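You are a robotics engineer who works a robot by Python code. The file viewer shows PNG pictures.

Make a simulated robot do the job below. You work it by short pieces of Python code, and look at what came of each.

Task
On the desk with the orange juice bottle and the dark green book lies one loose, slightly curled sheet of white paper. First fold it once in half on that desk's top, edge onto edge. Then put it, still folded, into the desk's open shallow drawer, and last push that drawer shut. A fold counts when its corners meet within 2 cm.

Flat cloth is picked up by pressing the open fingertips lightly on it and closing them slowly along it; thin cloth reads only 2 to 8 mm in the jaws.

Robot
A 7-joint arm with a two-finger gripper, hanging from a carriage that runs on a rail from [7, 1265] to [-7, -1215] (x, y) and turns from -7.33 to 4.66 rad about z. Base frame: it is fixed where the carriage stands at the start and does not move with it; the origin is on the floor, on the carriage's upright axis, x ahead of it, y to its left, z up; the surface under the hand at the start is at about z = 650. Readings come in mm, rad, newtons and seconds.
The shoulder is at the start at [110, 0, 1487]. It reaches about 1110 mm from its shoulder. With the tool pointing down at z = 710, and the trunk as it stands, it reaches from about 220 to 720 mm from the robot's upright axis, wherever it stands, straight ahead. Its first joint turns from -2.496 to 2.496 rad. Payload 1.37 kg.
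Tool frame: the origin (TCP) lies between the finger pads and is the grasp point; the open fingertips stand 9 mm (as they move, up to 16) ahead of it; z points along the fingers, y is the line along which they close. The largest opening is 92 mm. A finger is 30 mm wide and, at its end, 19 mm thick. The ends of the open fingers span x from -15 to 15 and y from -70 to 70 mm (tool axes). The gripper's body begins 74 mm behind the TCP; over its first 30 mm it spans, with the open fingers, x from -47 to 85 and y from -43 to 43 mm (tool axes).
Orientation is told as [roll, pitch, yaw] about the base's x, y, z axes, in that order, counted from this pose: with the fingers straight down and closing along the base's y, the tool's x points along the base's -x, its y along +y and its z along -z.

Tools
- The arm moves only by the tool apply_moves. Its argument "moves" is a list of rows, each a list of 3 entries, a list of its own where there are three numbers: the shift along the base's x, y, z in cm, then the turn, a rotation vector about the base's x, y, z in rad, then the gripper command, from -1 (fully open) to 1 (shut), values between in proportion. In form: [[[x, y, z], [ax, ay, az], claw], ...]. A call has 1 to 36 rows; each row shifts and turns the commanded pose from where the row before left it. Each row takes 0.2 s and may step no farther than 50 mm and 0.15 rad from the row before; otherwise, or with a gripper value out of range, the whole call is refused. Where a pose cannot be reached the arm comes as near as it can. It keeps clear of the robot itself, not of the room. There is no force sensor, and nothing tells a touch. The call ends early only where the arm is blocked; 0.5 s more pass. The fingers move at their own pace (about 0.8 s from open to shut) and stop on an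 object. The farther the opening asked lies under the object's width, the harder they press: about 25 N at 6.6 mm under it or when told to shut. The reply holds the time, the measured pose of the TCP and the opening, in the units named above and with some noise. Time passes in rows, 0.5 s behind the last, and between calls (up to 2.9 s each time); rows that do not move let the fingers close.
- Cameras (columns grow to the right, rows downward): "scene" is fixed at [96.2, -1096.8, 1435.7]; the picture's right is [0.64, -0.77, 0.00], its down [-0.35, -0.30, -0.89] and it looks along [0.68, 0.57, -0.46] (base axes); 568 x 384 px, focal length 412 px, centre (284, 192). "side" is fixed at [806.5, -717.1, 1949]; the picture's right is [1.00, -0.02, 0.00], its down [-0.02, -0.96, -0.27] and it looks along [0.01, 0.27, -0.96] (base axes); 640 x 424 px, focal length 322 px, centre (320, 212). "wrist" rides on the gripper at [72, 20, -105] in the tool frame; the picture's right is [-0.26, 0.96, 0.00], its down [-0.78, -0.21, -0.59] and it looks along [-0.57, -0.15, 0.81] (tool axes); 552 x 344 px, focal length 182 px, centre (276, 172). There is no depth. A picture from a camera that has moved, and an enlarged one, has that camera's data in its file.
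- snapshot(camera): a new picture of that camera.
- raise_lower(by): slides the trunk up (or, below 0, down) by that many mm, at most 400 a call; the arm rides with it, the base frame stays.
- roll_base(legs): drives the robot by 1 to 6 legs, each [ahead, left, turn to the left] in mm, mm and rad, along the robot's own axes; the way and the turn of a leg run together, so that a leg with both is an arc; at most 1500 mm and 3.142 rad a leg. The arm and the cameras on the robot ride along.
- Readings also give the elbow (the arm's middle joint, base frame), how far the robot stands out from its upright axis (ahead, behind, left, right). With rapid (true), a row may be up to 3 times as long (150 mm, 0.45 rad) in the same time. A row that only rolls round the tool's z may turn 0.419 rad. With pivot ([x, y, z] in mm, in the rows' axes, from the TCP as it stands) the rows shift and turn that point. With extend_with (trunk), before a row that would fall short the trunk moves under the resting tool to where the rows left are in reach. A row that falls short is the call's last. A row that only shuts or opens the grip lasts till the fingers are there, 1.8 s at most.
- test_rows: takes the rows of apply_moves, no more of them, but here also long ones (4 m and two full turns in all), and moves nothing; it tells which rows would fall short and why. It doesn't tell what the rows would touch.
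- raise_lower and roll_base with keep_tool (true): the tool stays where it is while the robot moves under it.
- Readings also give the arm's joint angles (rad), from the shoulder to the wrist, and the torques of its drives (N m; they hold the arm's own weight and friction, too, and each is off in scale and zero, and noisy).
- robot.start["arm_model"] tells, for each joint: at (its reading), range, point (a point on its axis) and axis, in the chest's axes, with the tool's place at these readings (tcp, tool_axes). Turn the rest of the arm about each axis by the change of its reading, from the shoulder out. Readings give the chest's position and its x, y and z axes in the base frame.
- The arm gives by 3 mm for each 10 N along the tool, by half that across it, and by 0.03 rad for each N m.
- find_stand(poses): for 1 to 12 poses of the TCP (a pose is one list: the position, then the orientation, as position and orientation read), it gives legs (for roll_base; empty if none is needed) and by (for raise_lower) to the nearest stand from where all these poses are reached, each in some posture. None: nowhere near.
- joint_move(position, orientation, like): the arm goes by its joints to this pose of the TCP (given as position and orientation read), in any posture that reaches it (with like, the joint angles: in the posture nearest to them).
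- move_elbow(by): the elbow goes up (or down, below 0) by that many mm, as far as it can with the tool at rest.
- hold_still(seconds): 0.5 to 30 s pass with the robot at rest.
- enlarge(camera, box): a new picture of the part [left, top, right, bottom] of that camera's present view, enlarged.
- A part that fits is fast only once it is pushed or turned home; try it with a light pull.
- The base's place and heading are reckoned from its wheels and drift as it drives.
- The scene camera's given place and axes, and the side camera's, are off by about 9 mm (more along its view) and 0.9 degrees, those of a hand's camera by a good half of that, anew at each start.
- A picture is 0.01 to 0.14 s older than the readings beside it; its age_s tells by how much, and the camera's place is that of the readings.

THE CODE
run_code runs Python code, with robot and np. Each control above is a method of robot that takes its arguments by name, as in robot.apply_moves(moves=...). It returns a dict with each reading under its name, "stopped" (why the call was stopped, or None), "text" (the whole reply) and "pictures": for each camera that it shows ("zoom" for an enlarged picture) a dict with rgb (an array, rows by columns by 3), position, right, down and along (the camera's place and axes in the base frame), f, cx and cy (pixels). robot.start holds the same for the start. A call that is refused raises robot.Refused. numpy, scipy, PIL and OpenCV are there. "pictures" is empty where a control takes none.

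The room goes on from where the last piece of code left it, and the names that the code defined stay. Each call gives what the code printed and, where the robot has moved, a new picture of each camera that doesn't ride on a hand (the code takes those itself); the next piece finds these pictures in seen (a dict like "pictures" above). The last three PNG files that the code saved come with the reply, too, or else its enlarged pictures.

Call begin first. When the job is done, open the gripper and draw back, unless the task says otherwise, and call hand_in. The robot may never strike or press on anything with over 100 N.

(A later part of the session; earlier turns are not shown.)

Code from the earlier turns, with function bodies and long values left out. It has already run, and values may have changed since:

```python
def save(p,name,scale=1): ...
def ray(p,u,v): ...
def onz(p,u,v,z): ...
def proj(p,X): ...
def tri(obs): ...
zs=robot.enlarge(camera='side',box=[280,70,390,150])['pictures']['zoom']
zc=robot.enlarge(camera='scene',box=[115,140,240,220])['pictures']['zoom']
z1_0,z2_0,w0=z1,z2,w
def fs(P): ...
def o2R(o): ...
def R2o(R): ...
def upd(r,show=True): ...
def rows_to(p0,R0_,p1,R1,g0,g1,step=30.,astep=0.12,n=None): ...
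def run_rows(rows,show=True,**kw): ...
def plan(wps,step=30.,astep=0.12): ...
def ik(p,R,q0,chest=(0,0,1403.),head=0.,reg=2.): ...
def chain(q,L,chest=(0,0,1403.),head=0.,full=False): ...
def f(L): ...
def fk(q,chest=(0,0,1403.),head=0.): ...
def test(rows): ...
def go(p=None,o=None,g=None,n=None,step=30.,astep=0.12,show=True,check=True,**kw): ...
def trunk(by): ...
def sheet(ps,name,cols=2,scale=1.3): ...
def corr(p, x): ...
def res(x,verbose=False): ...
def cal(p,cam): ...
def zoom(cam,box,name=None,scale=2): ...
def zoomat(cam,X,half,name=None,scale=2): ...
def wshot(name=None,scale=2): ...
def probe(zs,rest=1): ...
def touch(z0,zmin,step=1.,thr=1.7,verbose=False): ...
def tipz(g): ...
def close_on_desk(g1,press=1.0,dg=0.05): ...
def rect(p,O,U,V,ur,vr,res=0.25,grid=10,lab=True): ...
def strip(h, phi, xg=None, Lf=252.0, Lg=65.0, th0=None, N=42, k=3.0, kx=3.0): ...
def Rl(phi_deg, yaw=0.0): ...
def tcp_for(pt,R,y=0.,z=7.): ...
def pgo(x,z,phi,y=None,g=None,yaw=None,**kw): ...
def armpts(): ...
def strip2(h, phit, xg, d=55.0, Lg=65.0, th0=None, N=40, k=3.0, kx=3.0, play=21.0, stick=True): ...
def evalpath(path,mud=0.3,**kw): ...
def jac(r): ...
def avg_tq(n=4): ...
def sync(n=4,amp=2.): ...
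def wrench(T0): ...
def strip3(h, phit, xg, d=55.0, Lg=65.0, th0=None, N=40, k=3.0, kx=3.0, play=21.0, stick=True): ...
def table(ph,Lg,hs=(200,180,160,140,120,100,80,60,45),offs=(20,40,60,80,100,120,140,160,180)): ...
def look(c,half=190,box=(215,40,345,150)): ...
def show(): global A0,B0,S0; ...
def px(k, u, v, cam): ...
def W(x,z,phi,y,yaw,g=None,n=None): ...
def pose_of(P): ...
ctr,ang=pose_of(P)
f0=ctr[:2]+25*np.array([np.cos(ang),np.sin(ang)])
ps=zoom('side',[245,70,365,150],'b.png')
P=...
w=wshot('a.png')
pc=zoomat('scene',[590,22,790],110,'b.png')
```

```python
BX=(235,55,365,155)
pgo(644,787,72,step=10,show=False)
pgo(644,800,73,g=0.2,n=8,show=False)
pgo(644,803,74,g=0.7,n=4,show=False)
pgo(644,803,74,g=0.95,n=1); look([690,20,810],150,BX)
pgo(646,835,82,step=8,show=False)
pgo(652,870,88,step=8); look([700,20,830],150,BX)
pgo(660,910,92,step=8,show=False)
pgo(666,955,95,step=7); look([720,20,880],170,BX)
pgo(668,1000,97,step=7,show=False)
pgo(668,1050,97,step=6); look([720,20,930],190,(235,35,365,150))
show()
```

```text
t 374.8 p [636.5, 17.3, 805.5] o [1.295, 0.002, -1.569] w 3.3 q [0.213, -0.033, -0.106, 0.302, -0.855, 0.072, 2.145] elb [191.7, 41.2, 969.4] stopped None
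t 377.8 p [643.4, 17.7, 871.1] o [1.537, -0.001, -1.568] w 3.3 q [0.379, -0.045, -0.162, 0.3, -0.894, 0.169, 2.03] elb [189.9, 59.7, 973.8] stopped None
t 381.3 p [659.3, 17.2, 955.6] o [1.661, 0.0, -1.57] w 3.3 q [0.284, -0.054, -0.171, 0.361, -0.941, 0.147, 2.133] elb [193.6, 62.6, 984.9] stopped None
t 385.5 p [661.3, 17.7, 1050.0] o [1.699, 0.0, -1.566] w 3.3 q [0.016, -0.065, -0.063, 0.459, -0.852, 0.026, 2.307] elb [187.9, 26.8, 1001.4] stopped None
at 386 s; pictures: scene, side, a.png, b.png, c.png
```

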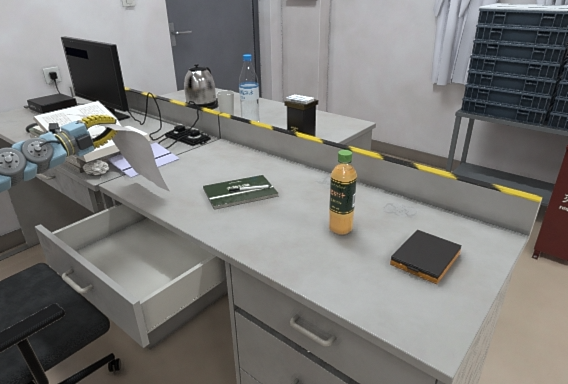

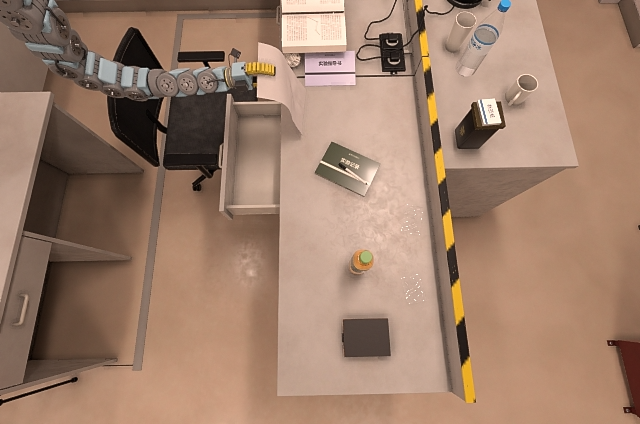

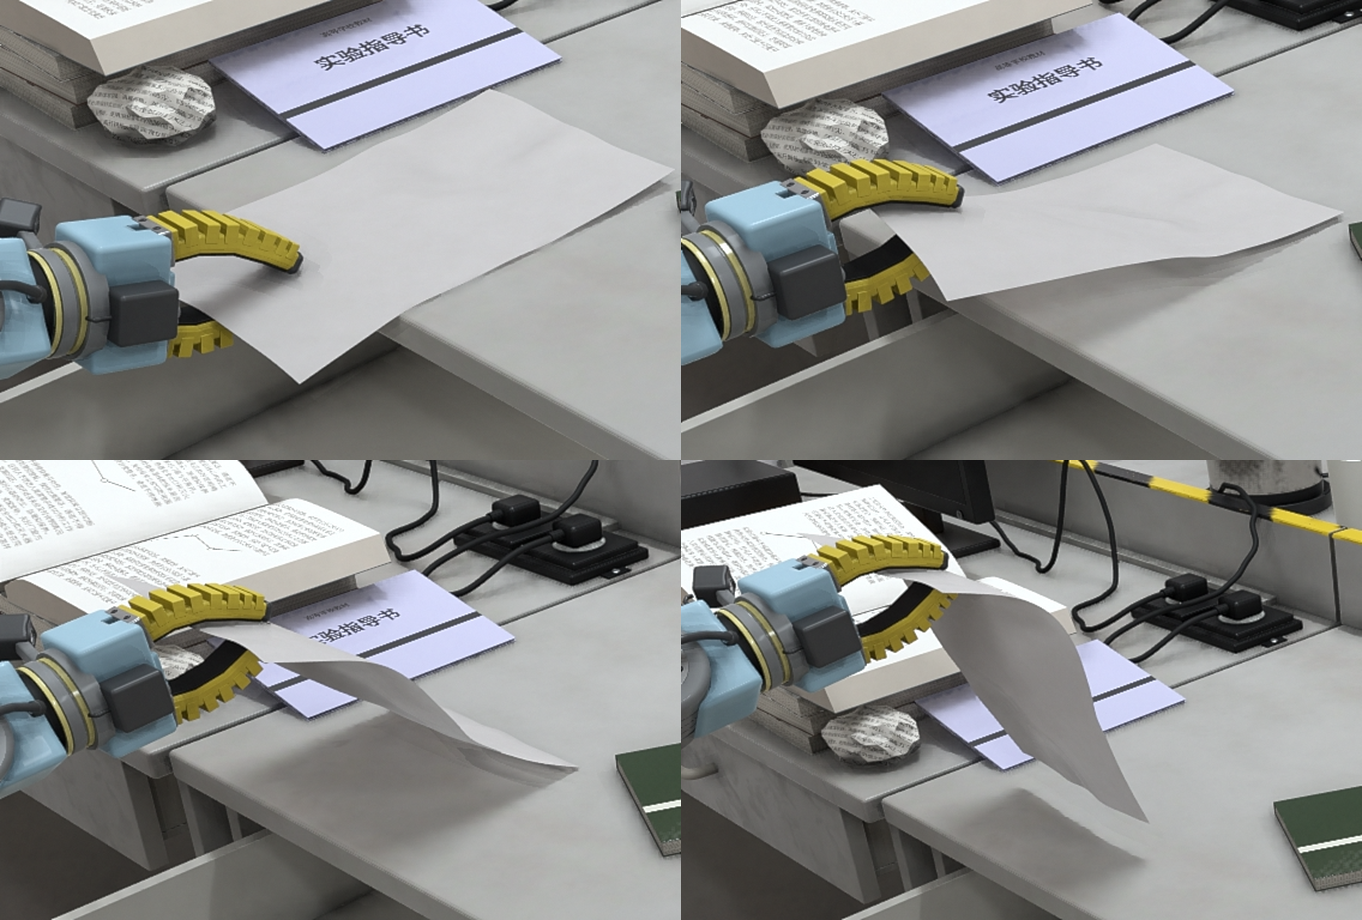

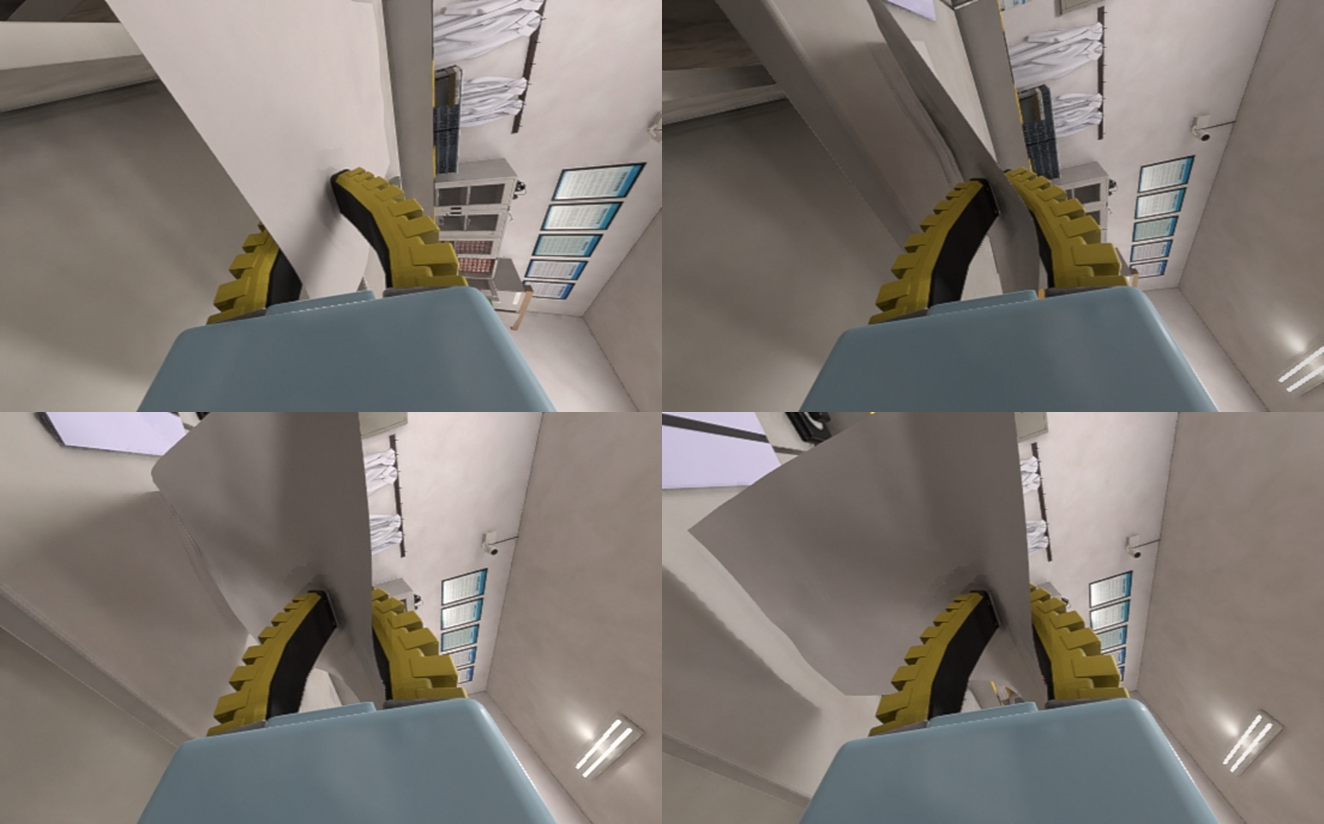

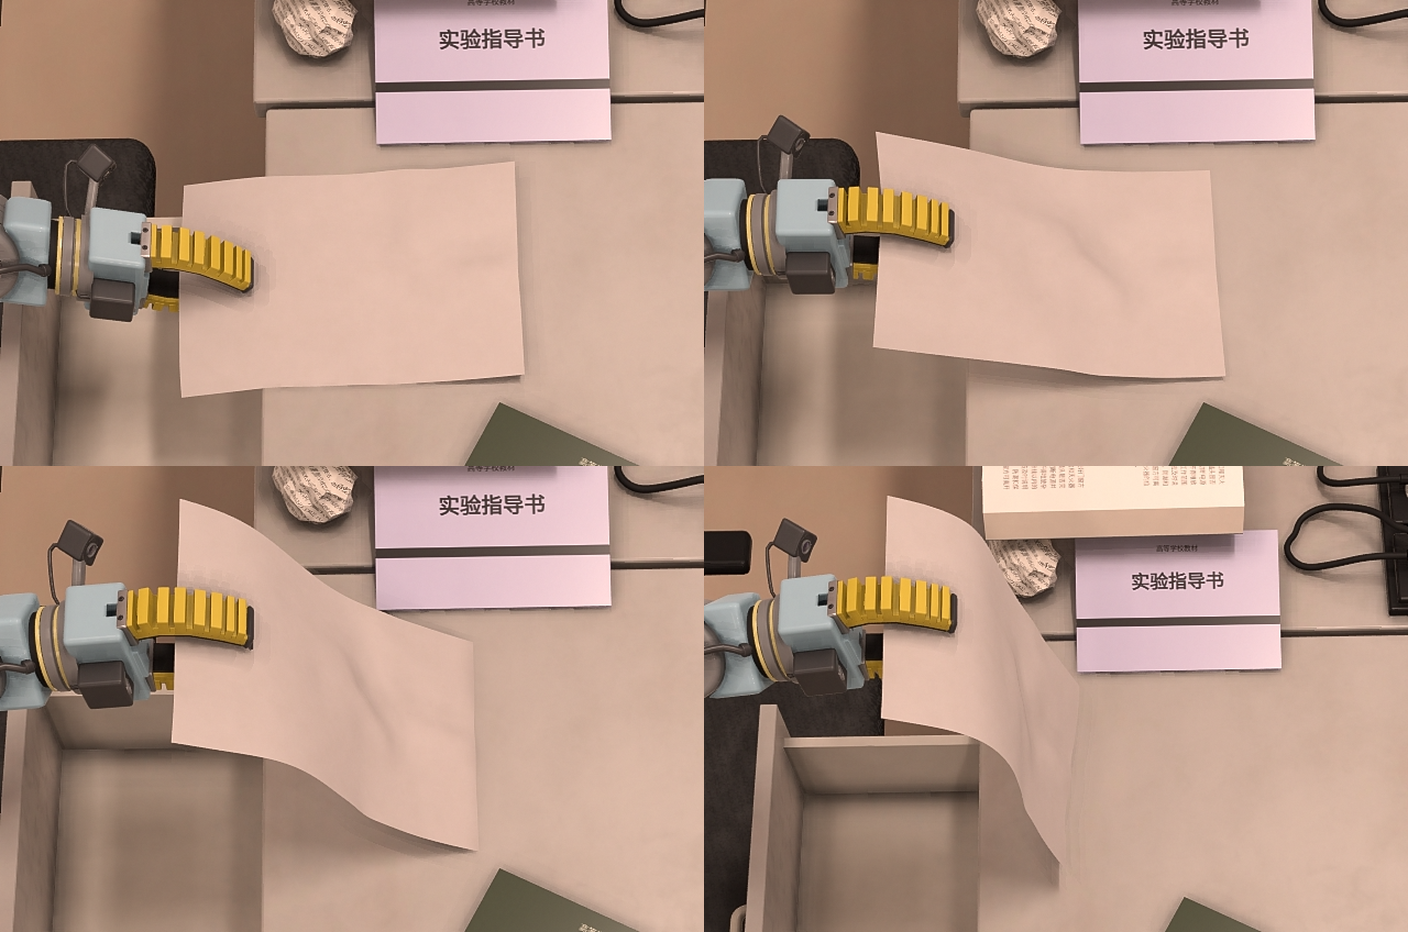

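```python
print('FR',tri([px(3,1148,822,'scene'),px(3,1059,862,'side')]),'FL',tri([px(3,689,531,'wrist'),px(3,1079,690,'side')]))
pgo(610,1050,90,step=7,astep=0.04,show=False)
pgo(560,1035,84,step=7,astep=0.04); look([620,20,920],190,(205,35,335,150))
show()
```

```text
FR (array([744.9, -86.5, 833.2]), array([4.3, 4.3])) FL (array([764.8, 113.6, 829.7]), array([2.9, 2.9]))
t 390.5 p [552.1, 16.1, 1037.7] o [1.47, 0.004, -1.572] w 3.3 q [-0.176, -0.178, 0.14, 0.579, -0.674, -0.155, 2.475] elb [88.2, -53.3, 1027.2] stopped None
at 390 s; pictures: scene, side, a.png, b.png, c.png
```

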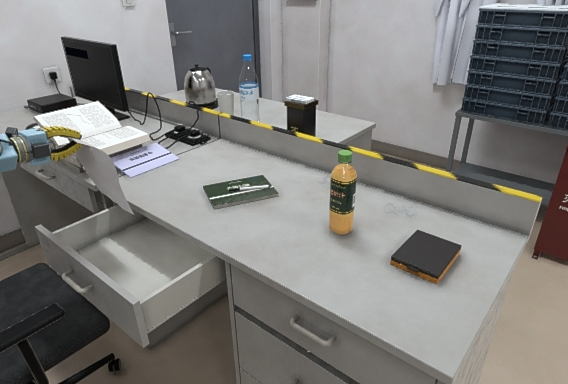

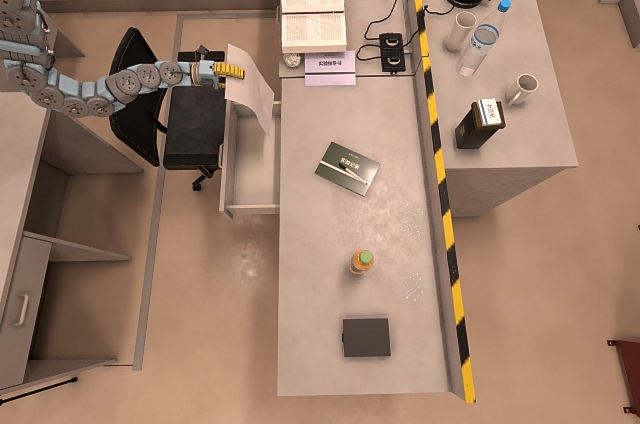

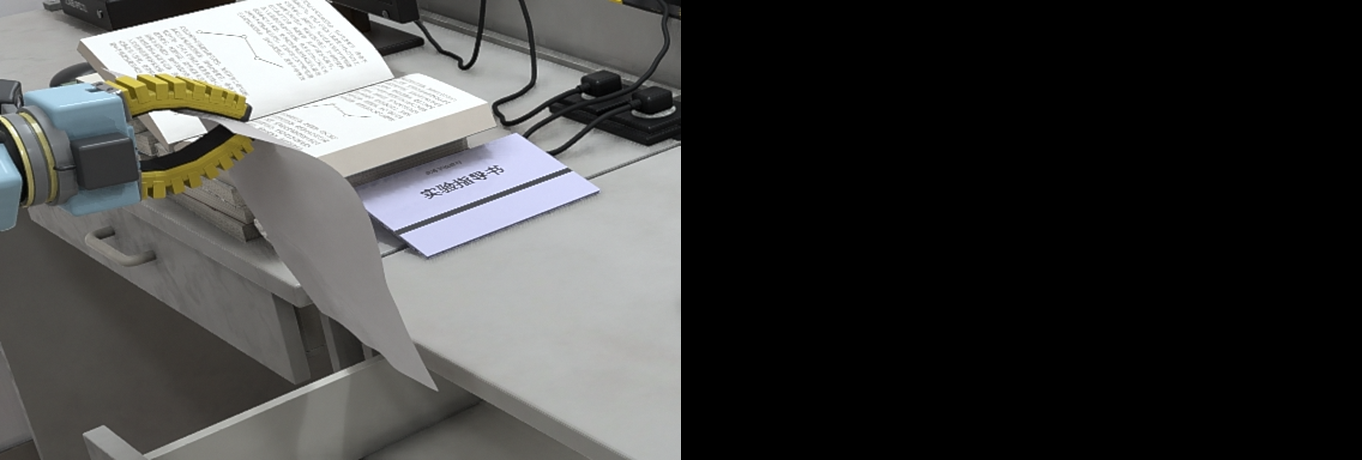

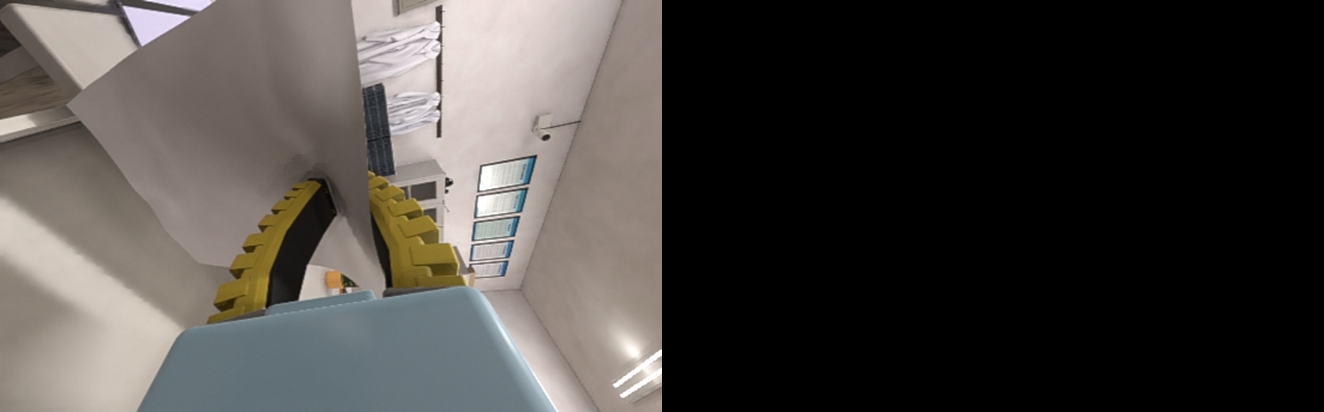

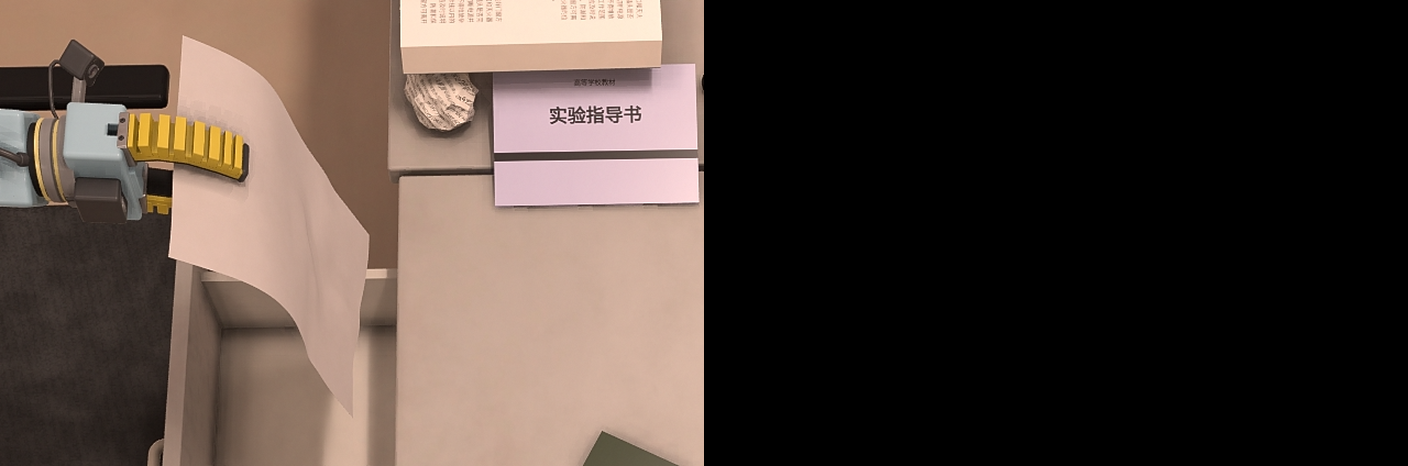

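```python
BX=(235,45,365,155)
pgo(560,995,82,step=6,show=False)
pgo(645,997,82,step=6); look([660,20,890],170,BX)
pgo(690,993,82,step=5); look([690,20,890],170,BX)
pgo(725,982,84,step=5); look([710,20,890],170,BX)
pgo(765,972,86,step=5); look([740,20,880],170,BX)
show()
```

```text
t 395.8 p [638.1, 18.1, 998.2] o [1.433, 0.004, -1.573] w 3.3 q [-0.208, -0.093, 0.14, 0.499, -0.616, -0.14, 2.463] elb [171.5, -44.2, 1012.1] stopped None
t 398.3 p [683.6, 16.2, 995.4] o [1.433, 0.002, -1.573] w 3.3 q [-0.236, -0.051, 0.159, 0.461, -0.604, -0.136, 2.498] elb [217.5, -42.7, 1012.5] stopped None
t 400.3 p [717.8, 17.0, 983.4] o [1.457, 0.001, -1.564] w 3.3 q [-0.183, -0.012, 0.103, 0.414, -0.684, -0.084, 2.466] elb [244.9, -22.4, 1005.8] stopped None
t 402.6 p [758.6, 18.2, 971.8] o [1.499, 0.005, -1.572] w 3.3 q [-0.014, 0.035, -0.023, 0.354, -0.843, -0.009, 2.374] elb [278.6, 13.4, 1004.1] stopped None
at 403 s; pictures: scene, side, a.png, b.png, c.png
```

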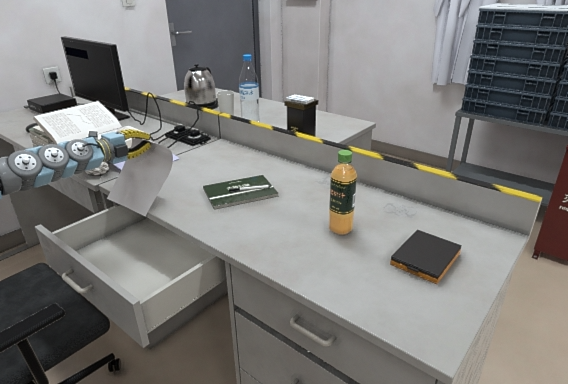

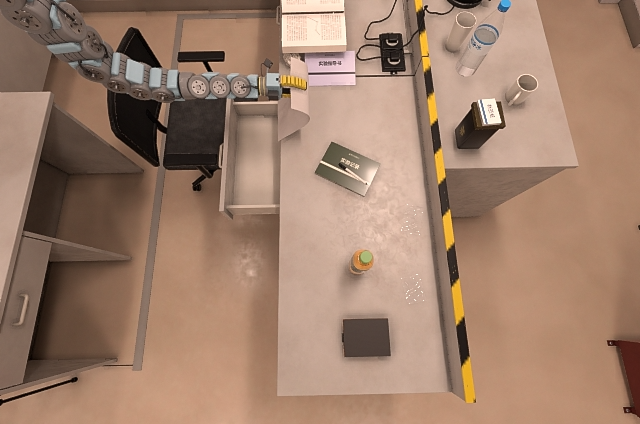

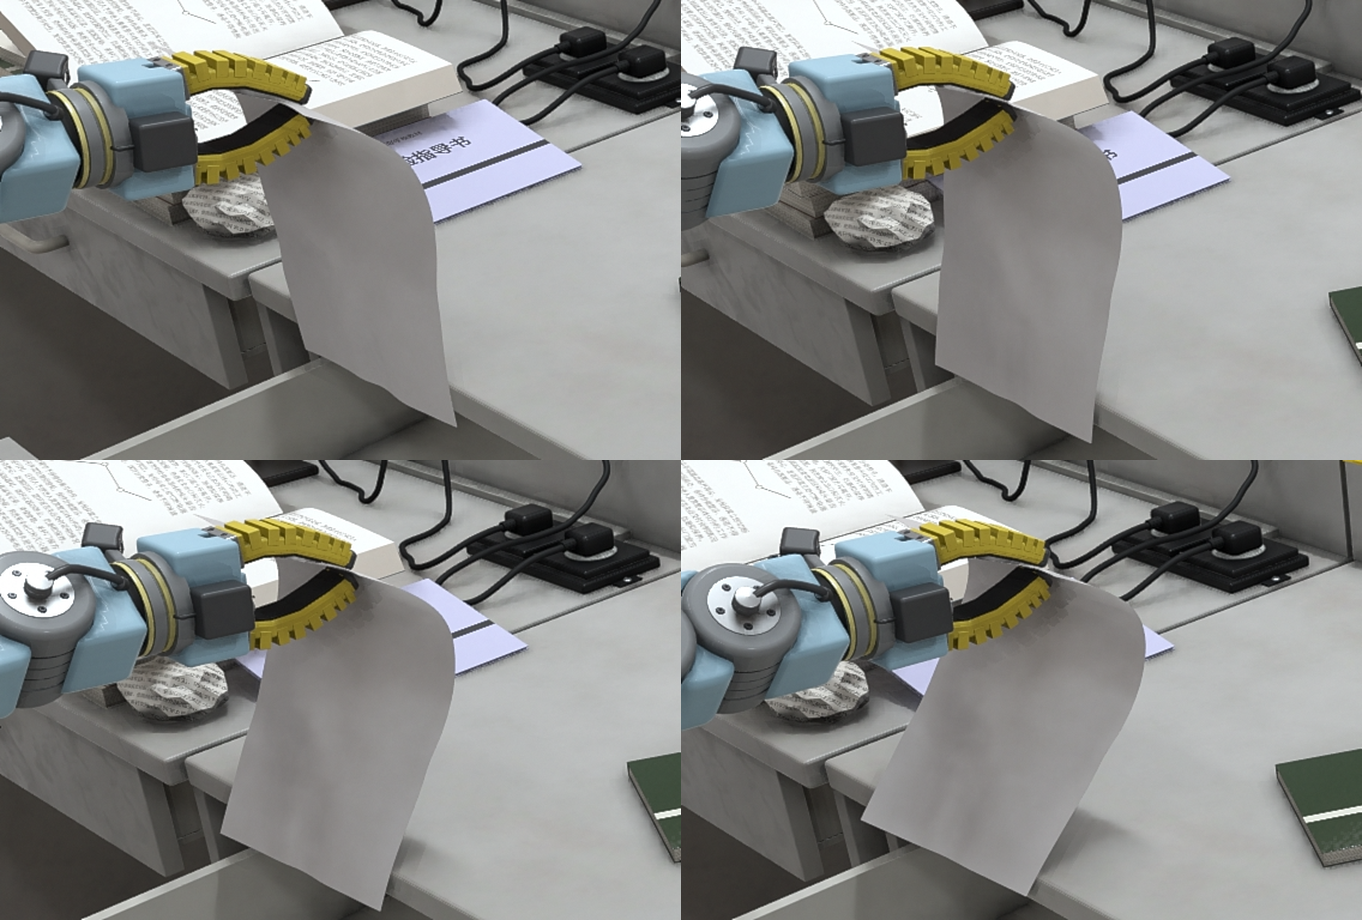

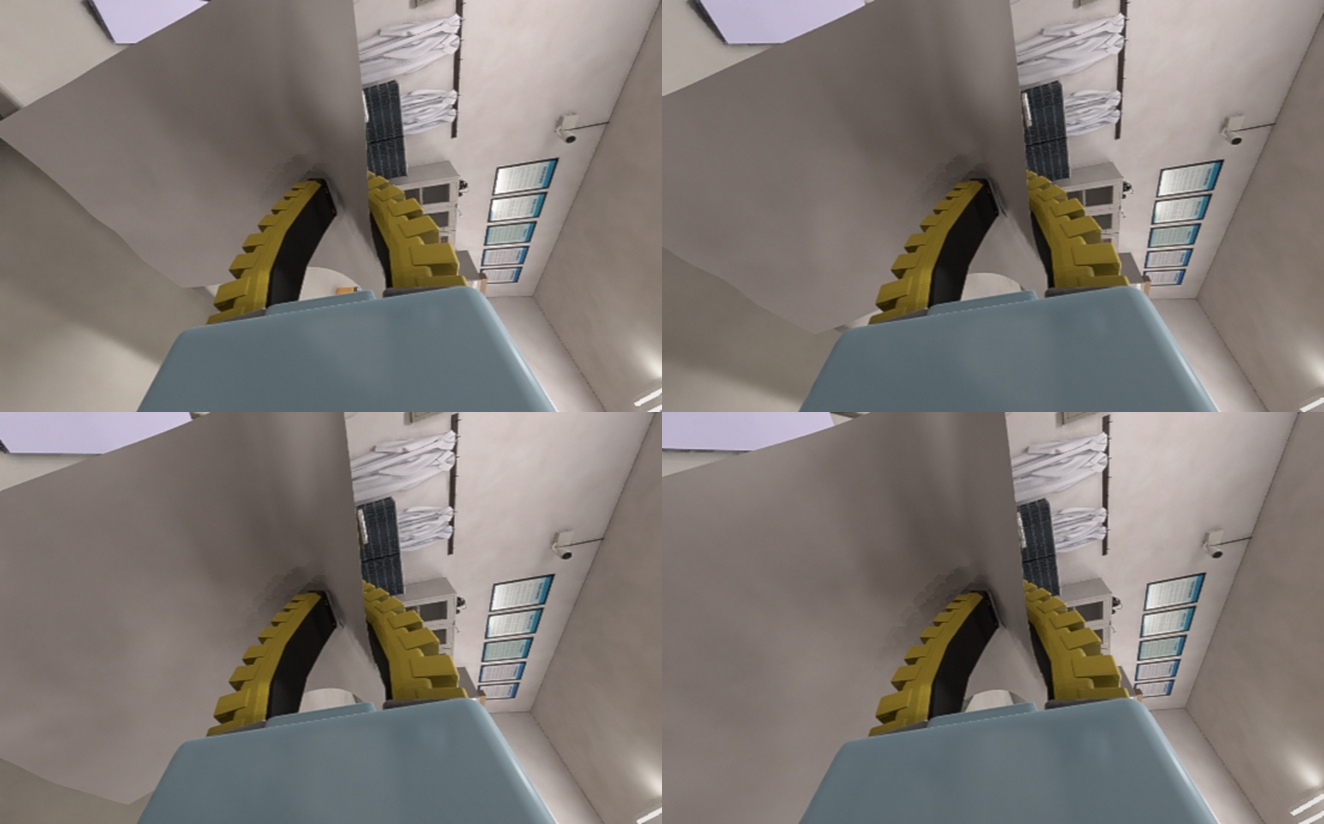

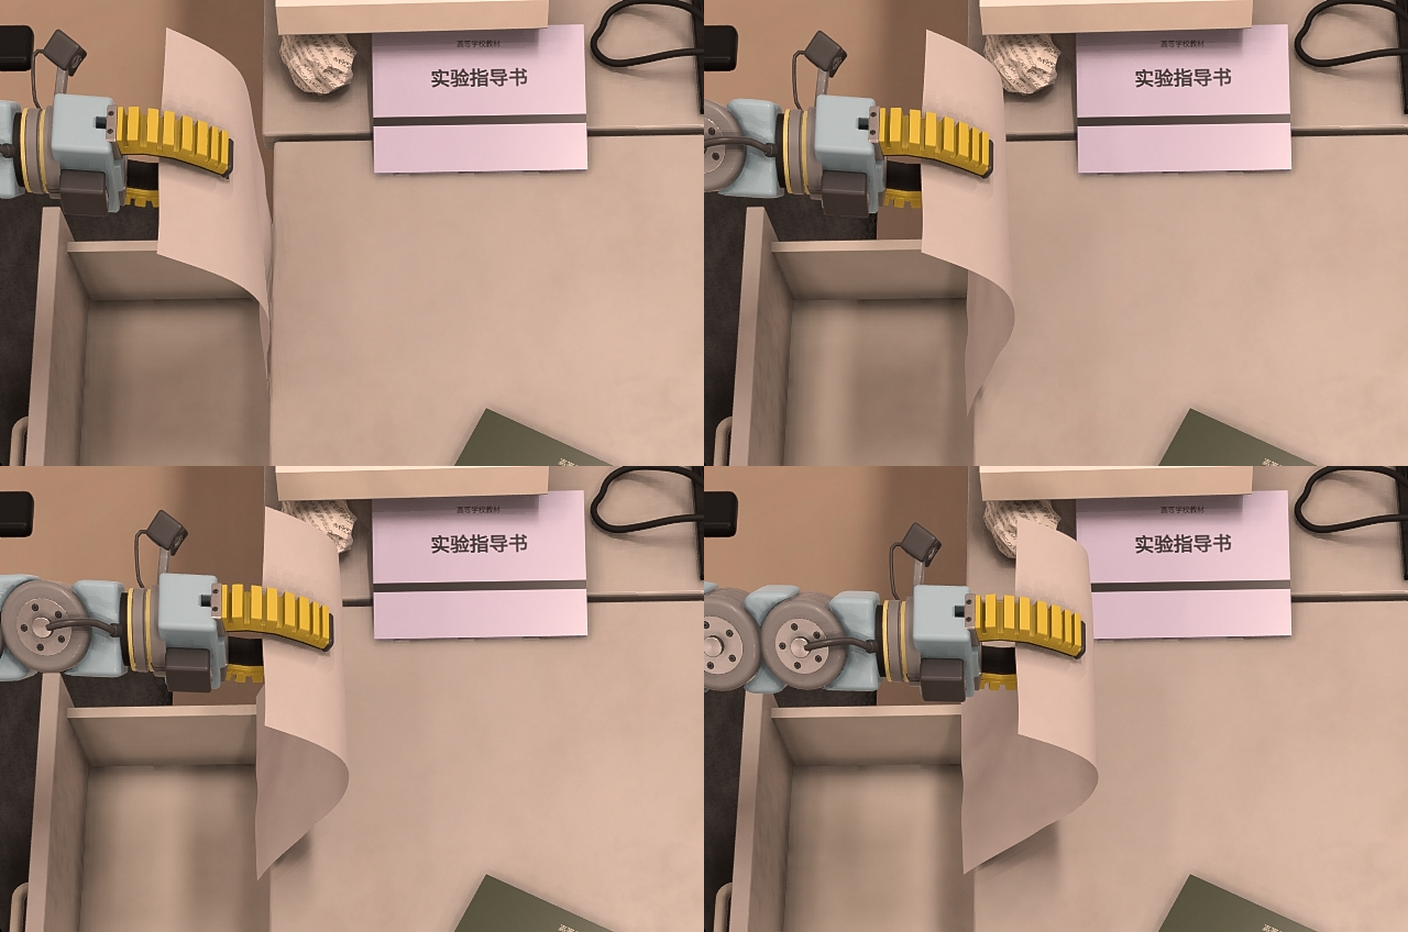

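```python
BX=(255,50,375,155)
pgo(785,982,74,step=5,astep=0.04); look([740,20,880],160,BX)
pgo(820,982,70,step=5,astep=0.04); look([760,20,880],160,BX)
show()
```

```text
t 404.4 p [777.5, 18.1, 985.6] o [1.292, 0.001, -1.566] w 3.3 q [-0.44, 0.03, 0.321, 0.38, -0.232, -0.173, 2.494] elb [322.2, -61.9, 1053.3] stopped None
t 406.5 p [814.8, 17.1, 985.2] o [1.222, 0.005, -1.568] w 3.3 q [-0.527, 0.063, 0.375, 0.339, -0.019, -0.175, 2.391] elb [359.5, -58.7, 1078.0] stopped None
at 406 s; pictures: scene, side, a.png, b.png, c.png
```

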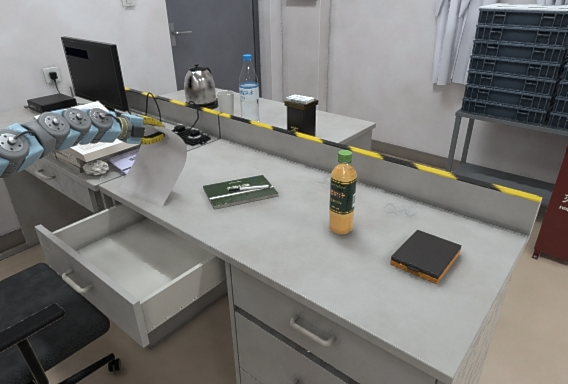

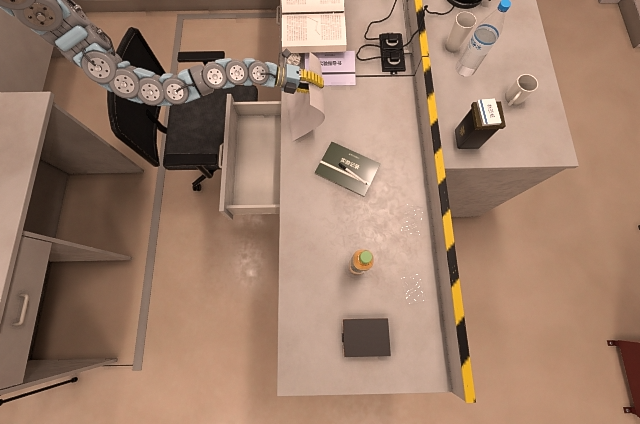

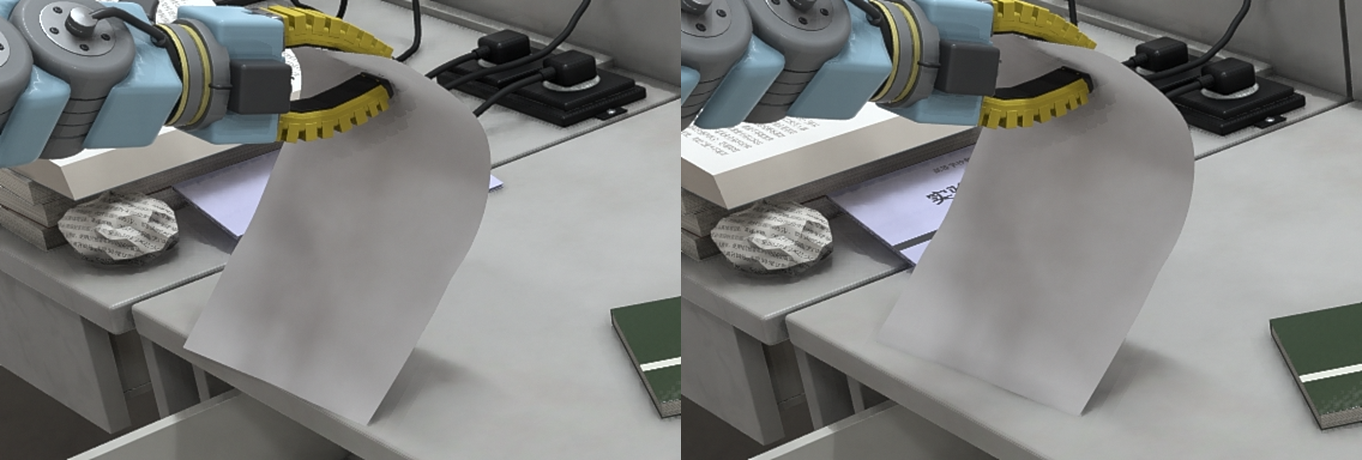

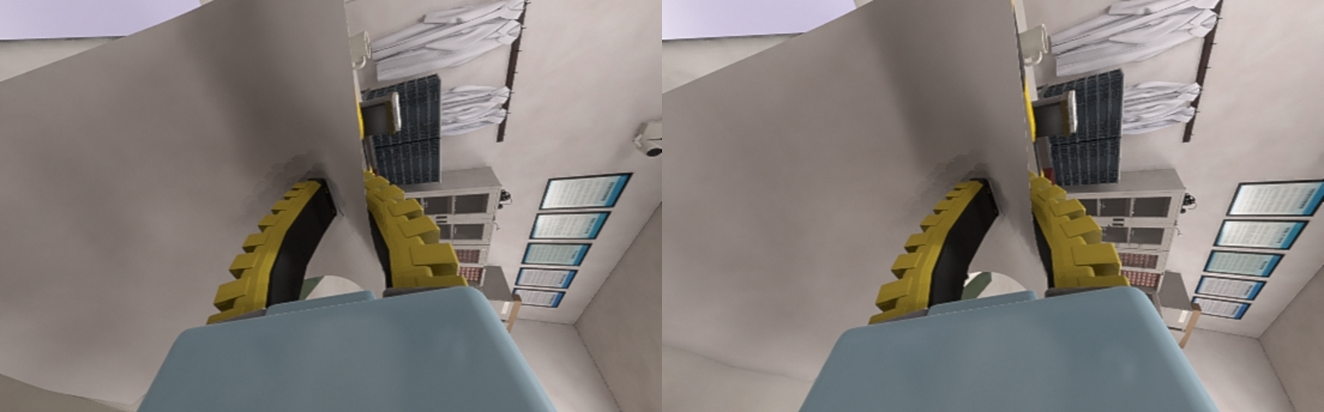

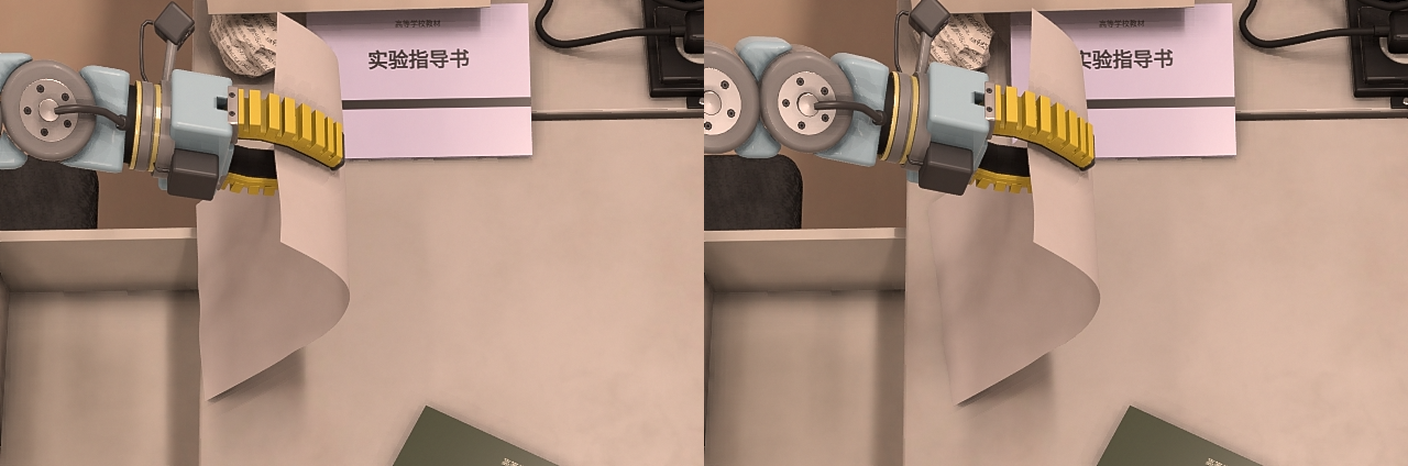

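```python
pgo(835,985,78,step=5,astep=0.04,show=False)
pgo(800,975,84,step=5,astep=0.04); look([760,20,880],150,BX)
pgo(790,955,88,step=4,astep=0.04); look([760,20,870],150,BX)
show()
```

```text
t 409.7 p [793.8, 18.3, 979.1] o [1.465, 0.001, -1.57] w 3.3 q [-0.101, 0.068, 0.037, 0.332, -0.794, -0.037, 2.443] elb [316.8, 3.5, 1013.3] stopped None
t 411.3 p [781.7, 17.1, 955.2] o [1.538, 0.0, -1.571] w 3.3 q [0.342, 0.054, -0.213, 0.283, -1.096, 0.087, 2.211] elb [312.1, 46.8, 1012.5] stopped None
at 411 s; pictures: scene, side, a.png, b.png, c.png
```

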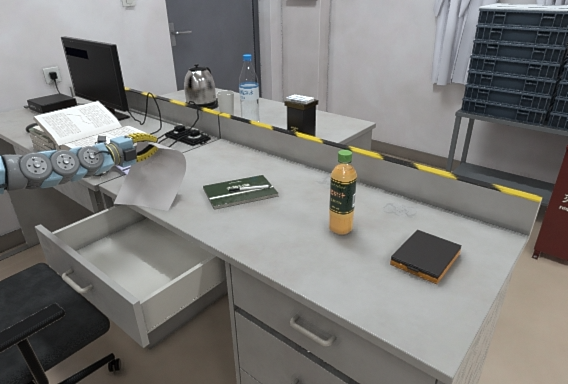

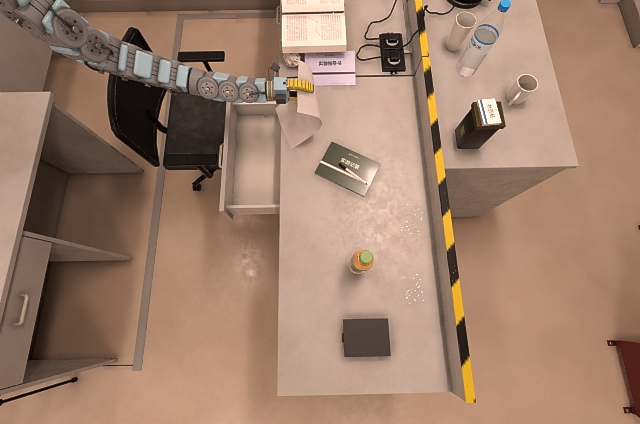

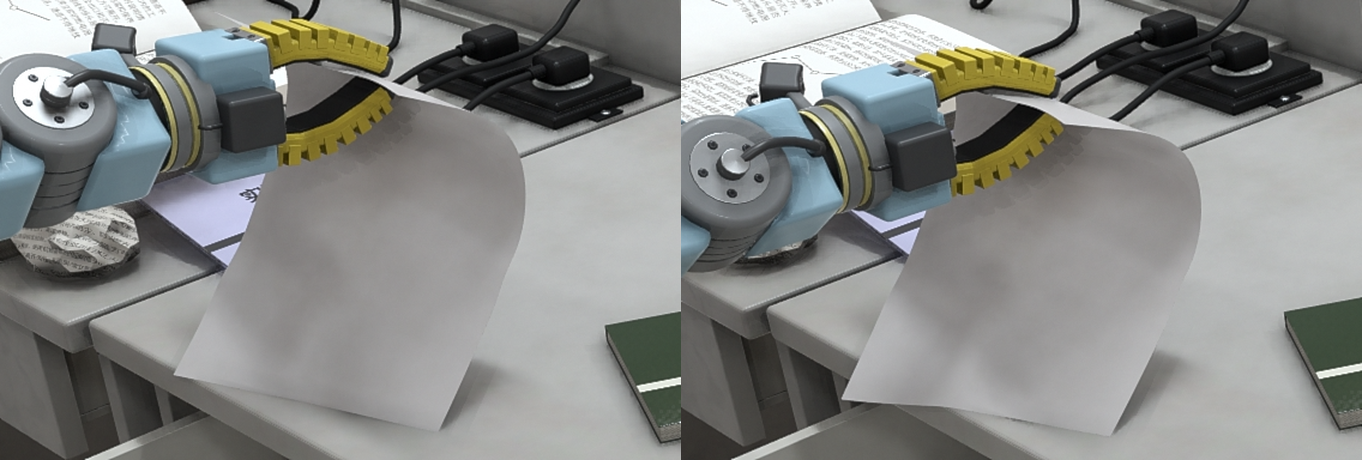

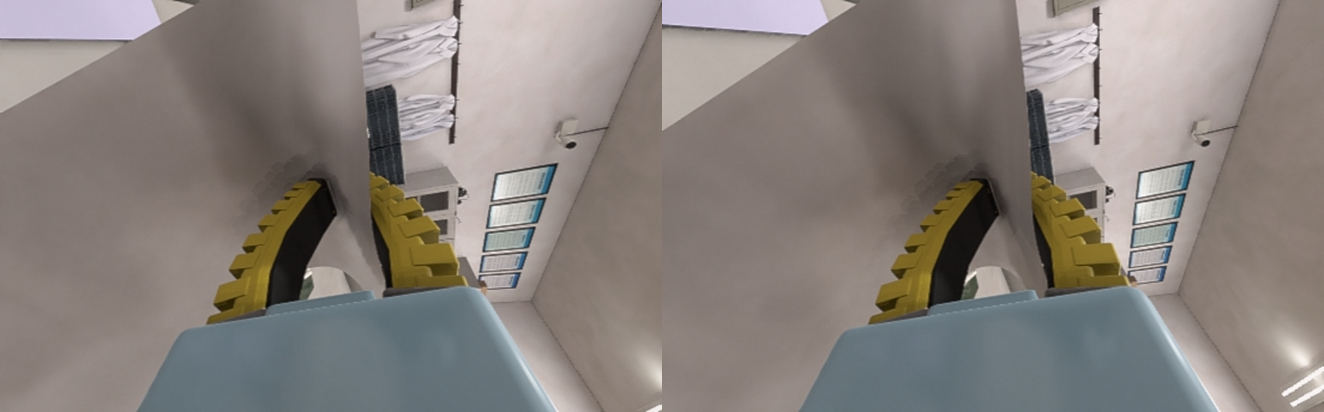

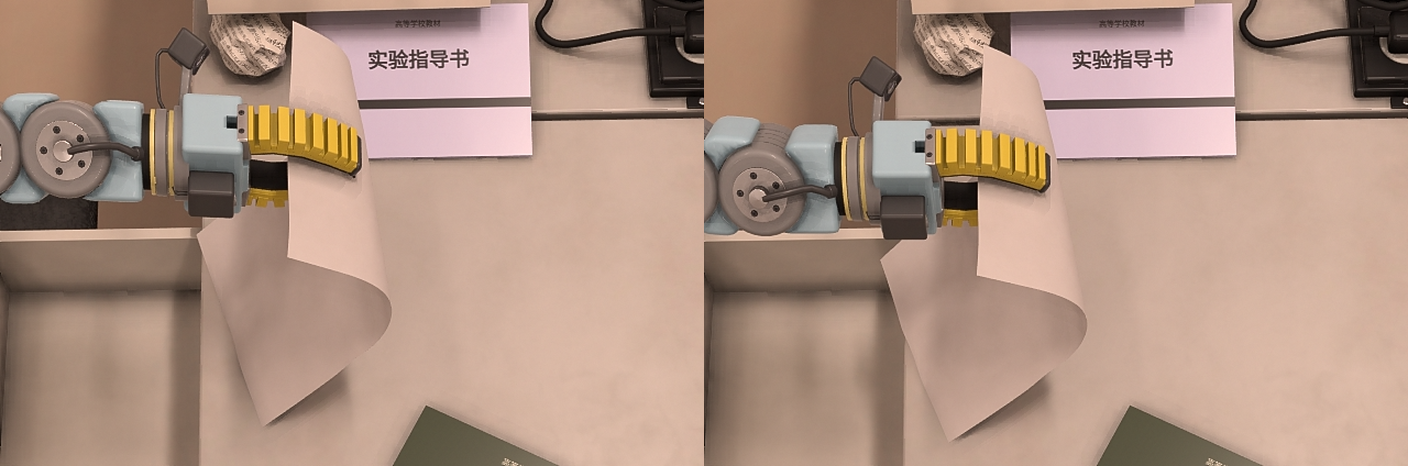

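```python
zs_c,zc_c=cal(zs,'side'),cal(zc,'scene'); z1c,z2c=cal(z1_0,'side'),cal(z2_0,'scene')
print('book L top',tri([(zs_c,604/2,756/2),(zc_c,801/2,437/2)]))
print('book R top',tri([(z1c,330,284),(zc_c,899/2,623/2)]),'R bottom',onz(zc_c,902/2,652/2,800))
print('book far L',tri([(z1c,469,261),(z2c,439,92)]))
def evalY(path,Lg=70):
    th=None;prev=None
    for (off,h,ph) in path:
        if prev is None: prev=(off,h,ph); th=strip2(h+20,ph,0,d=57,Lg=Lg,stick=False,th0=np.linspace(-1,-0.1,40))['th']
        for s in np.linspace(0,1,5)[1:]:
            oo,hh,pp=np.array(prev)*(1-s)+np.array((off,h,ph))*s
            r=strip2(hh,pp,oo,d=57,Lg=Lg,th0=th); th=r['th']
        prev=(off,h,ph)
        k=np.diff(r['th'])/6.0; i=k.argmin()
        print(f"off {off} h {h} phi {ph}: mu {r['mu']:+.2f} fn {r['fn']:.0f} mupad {r['mup']:+.2f} Nt {r['Nt']:.0f} edge {r['M']/57:.0f} a0 {r['a0']:.0f} Rmain {-1/k.min():.0f} at s {57+6*(i+1)} Rrev {1/max(k.max(),1e-4):.0f} bulge {r['xmax']:.0f} zmax {r['zmax']:.0f} endang {np.degrees(r['th'][-1]):.0f}")
evalY([(95,212,90),(90,205,75),(85,190,55),(80,165,30),(80,135,12),(78,105,0),(76,75,0),(74,50,0),(72,30,0),(70,15,0)])
```

```text
book L top (array([ 861.7, -111.5,  810.6]), array([0.4, 0.4]))
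book R top (array([ 791.1, -245.6,  811.6]), array([2.1, 2.1])) R bottom [ 791.111 -242.452  800.   ]
book far L (array([1046.3, -209.3,  808.9]), array([1.3, 1.3]))
off 95 h 212 phi 90: mu -0.21 fn 226 mupad +0.01 Nt 95 edge 55 a0 -54 Rmain -11584 at s 291 Rrev 117 bulge -5 zmax 209 endang -11
off 90 h 205 phi 75: mu -0.11 fn 220 mupad +0.43 Nt 53 edge 22 a0 -48 Rmain -809 at s 291 Rrev 121 bulge -4 zmax 201 endang 12
off 85 h 190 phi 55: mu -0.03 fn 218 mupad +2.34 Nt 20 edge -0 a0 -49 Rmain 1254 at s 87 Rrev 73 bulge -5 zmax 186 endang 32
off 80 h 165 phi 30: mu +0.06 fn 212 mupad +2.95 Nt 18 edge -0 a0 -60 Rmain 1829 at s 81 Rrev 55 bulge -5 zmax 162 endang 52
off 80 h 135 phi 12: mu +0.12 fn 214 mupad +2.99 Nt 17 edge -0 a0 -72 Rmain 2376 at s 75 Rrev 44 bulge -6 zmax 133 endang 68
off 78 h 105 phi 0: mu +0.16 fn 222 mupad +3.29 Nt 14 edge -0 a0 -83 Rmain 3678 at s 69 Rrev 37 bulge -6 zmax 104 endang 82
off 76 h 75 phi 0: mu +0.15 fn 236 mupad +3.44 Nt 8 edge -0 a0 -96 Rmain 11545 at s 63 Rrev 33 bulge -6 zmax 81 endang 88
off 74 h 50 phi 0: mu +0.09 fn 247 mupad +5.84 Nt 1 edge -0 a0 -110 Rmain -28631 at s 63 Rrev 31 bulge -6 zmax 73 endang 90
off 72 h 30 phi 0: mu +0.04 fn 253 mupad -2.41 Nt -6 edge -0 a0 -121 Rmain -7081 at s 63 Rrev 30 bulge -5 zmax 69 endang 90
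off 70 h 15 phi 0: mu +0.00 fn 254 mupad -2.49 Nt -11 edge -0 a0 -129 Rmain -4432 at s 63 Rrev 29 bulge -5 zmax 66 endang 89
at 411 s; pictures: none, as the robot has not moved
```

```python
BL=np.array([861.7,-111.5]);BR=np.array([791.1,-243.5]);vb=(BL-BR)/np.linalg.norm(BL-BR);ub=np.array([vb[1],-vb[0]]);yb=np.arctan2(ub[1],ub[0]);print(ub,np.degrees(yb))
CB=BL-58*vb;print(CB)
def ygo(off,h,phi,v=0.,dyaw=0.,**kw):
    xy=CB-off*ub+v*vb
    return pgo(xy[0],800+h,phi,y=xy[1],yaw=yb+dyaw,**kw)
BY=(250,70,380,185)
pgo(780,1000,88,step=6,show=False)
pgo(750,1055,92,step=6); look([760,0,920],190,(245,35,375,160))
ygo(125,255,92,step=6,astep=0.04); look([780,-120,920],190,BY)
show(); print(armpts()[4:].round(0).tolist())
```

```text
[ 0.882 -0.472] -28.140031441870246
[ 834.346 -162.644]
t 416.4 p [742.0, 16.0, 1056.5] o [1.603, 0.002, -1.574] w 3.3 q [-0.168, 0.007, 0.103, 0.428, -0.817, -0.079, 2.574] elb [270.7, -19.2, 1018.9] stopped None
t 421.5 p [715.7, -101.8, 1056.7] o [1.602, -0.001, -2.061] w 3.3 q [0.073, 0.012, -0.138, 0.419, -1.602, -0.134, 2.864] elb [270.1, 52.6, 1019.1] stopped None
[[115.0, -1.0, 1273.0], [118.0, 9.0, 1205.0], [122.0, 27.0, 1140.0], [153.0, 42.0, 1081.0], [206.0, 50.0, 1039.0], [272.0, 51.0, 1021.0], [339.0, 44.0, 1030.0], [399.0, 38.0, 1039.0], [465.0, 22.0, 1046.0], [529.0, -2.0, 1050.0], [581.0, -30.0, 1052.0]]
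at 422 s; pictures: scene, side, a.png, b.png, c.png
```

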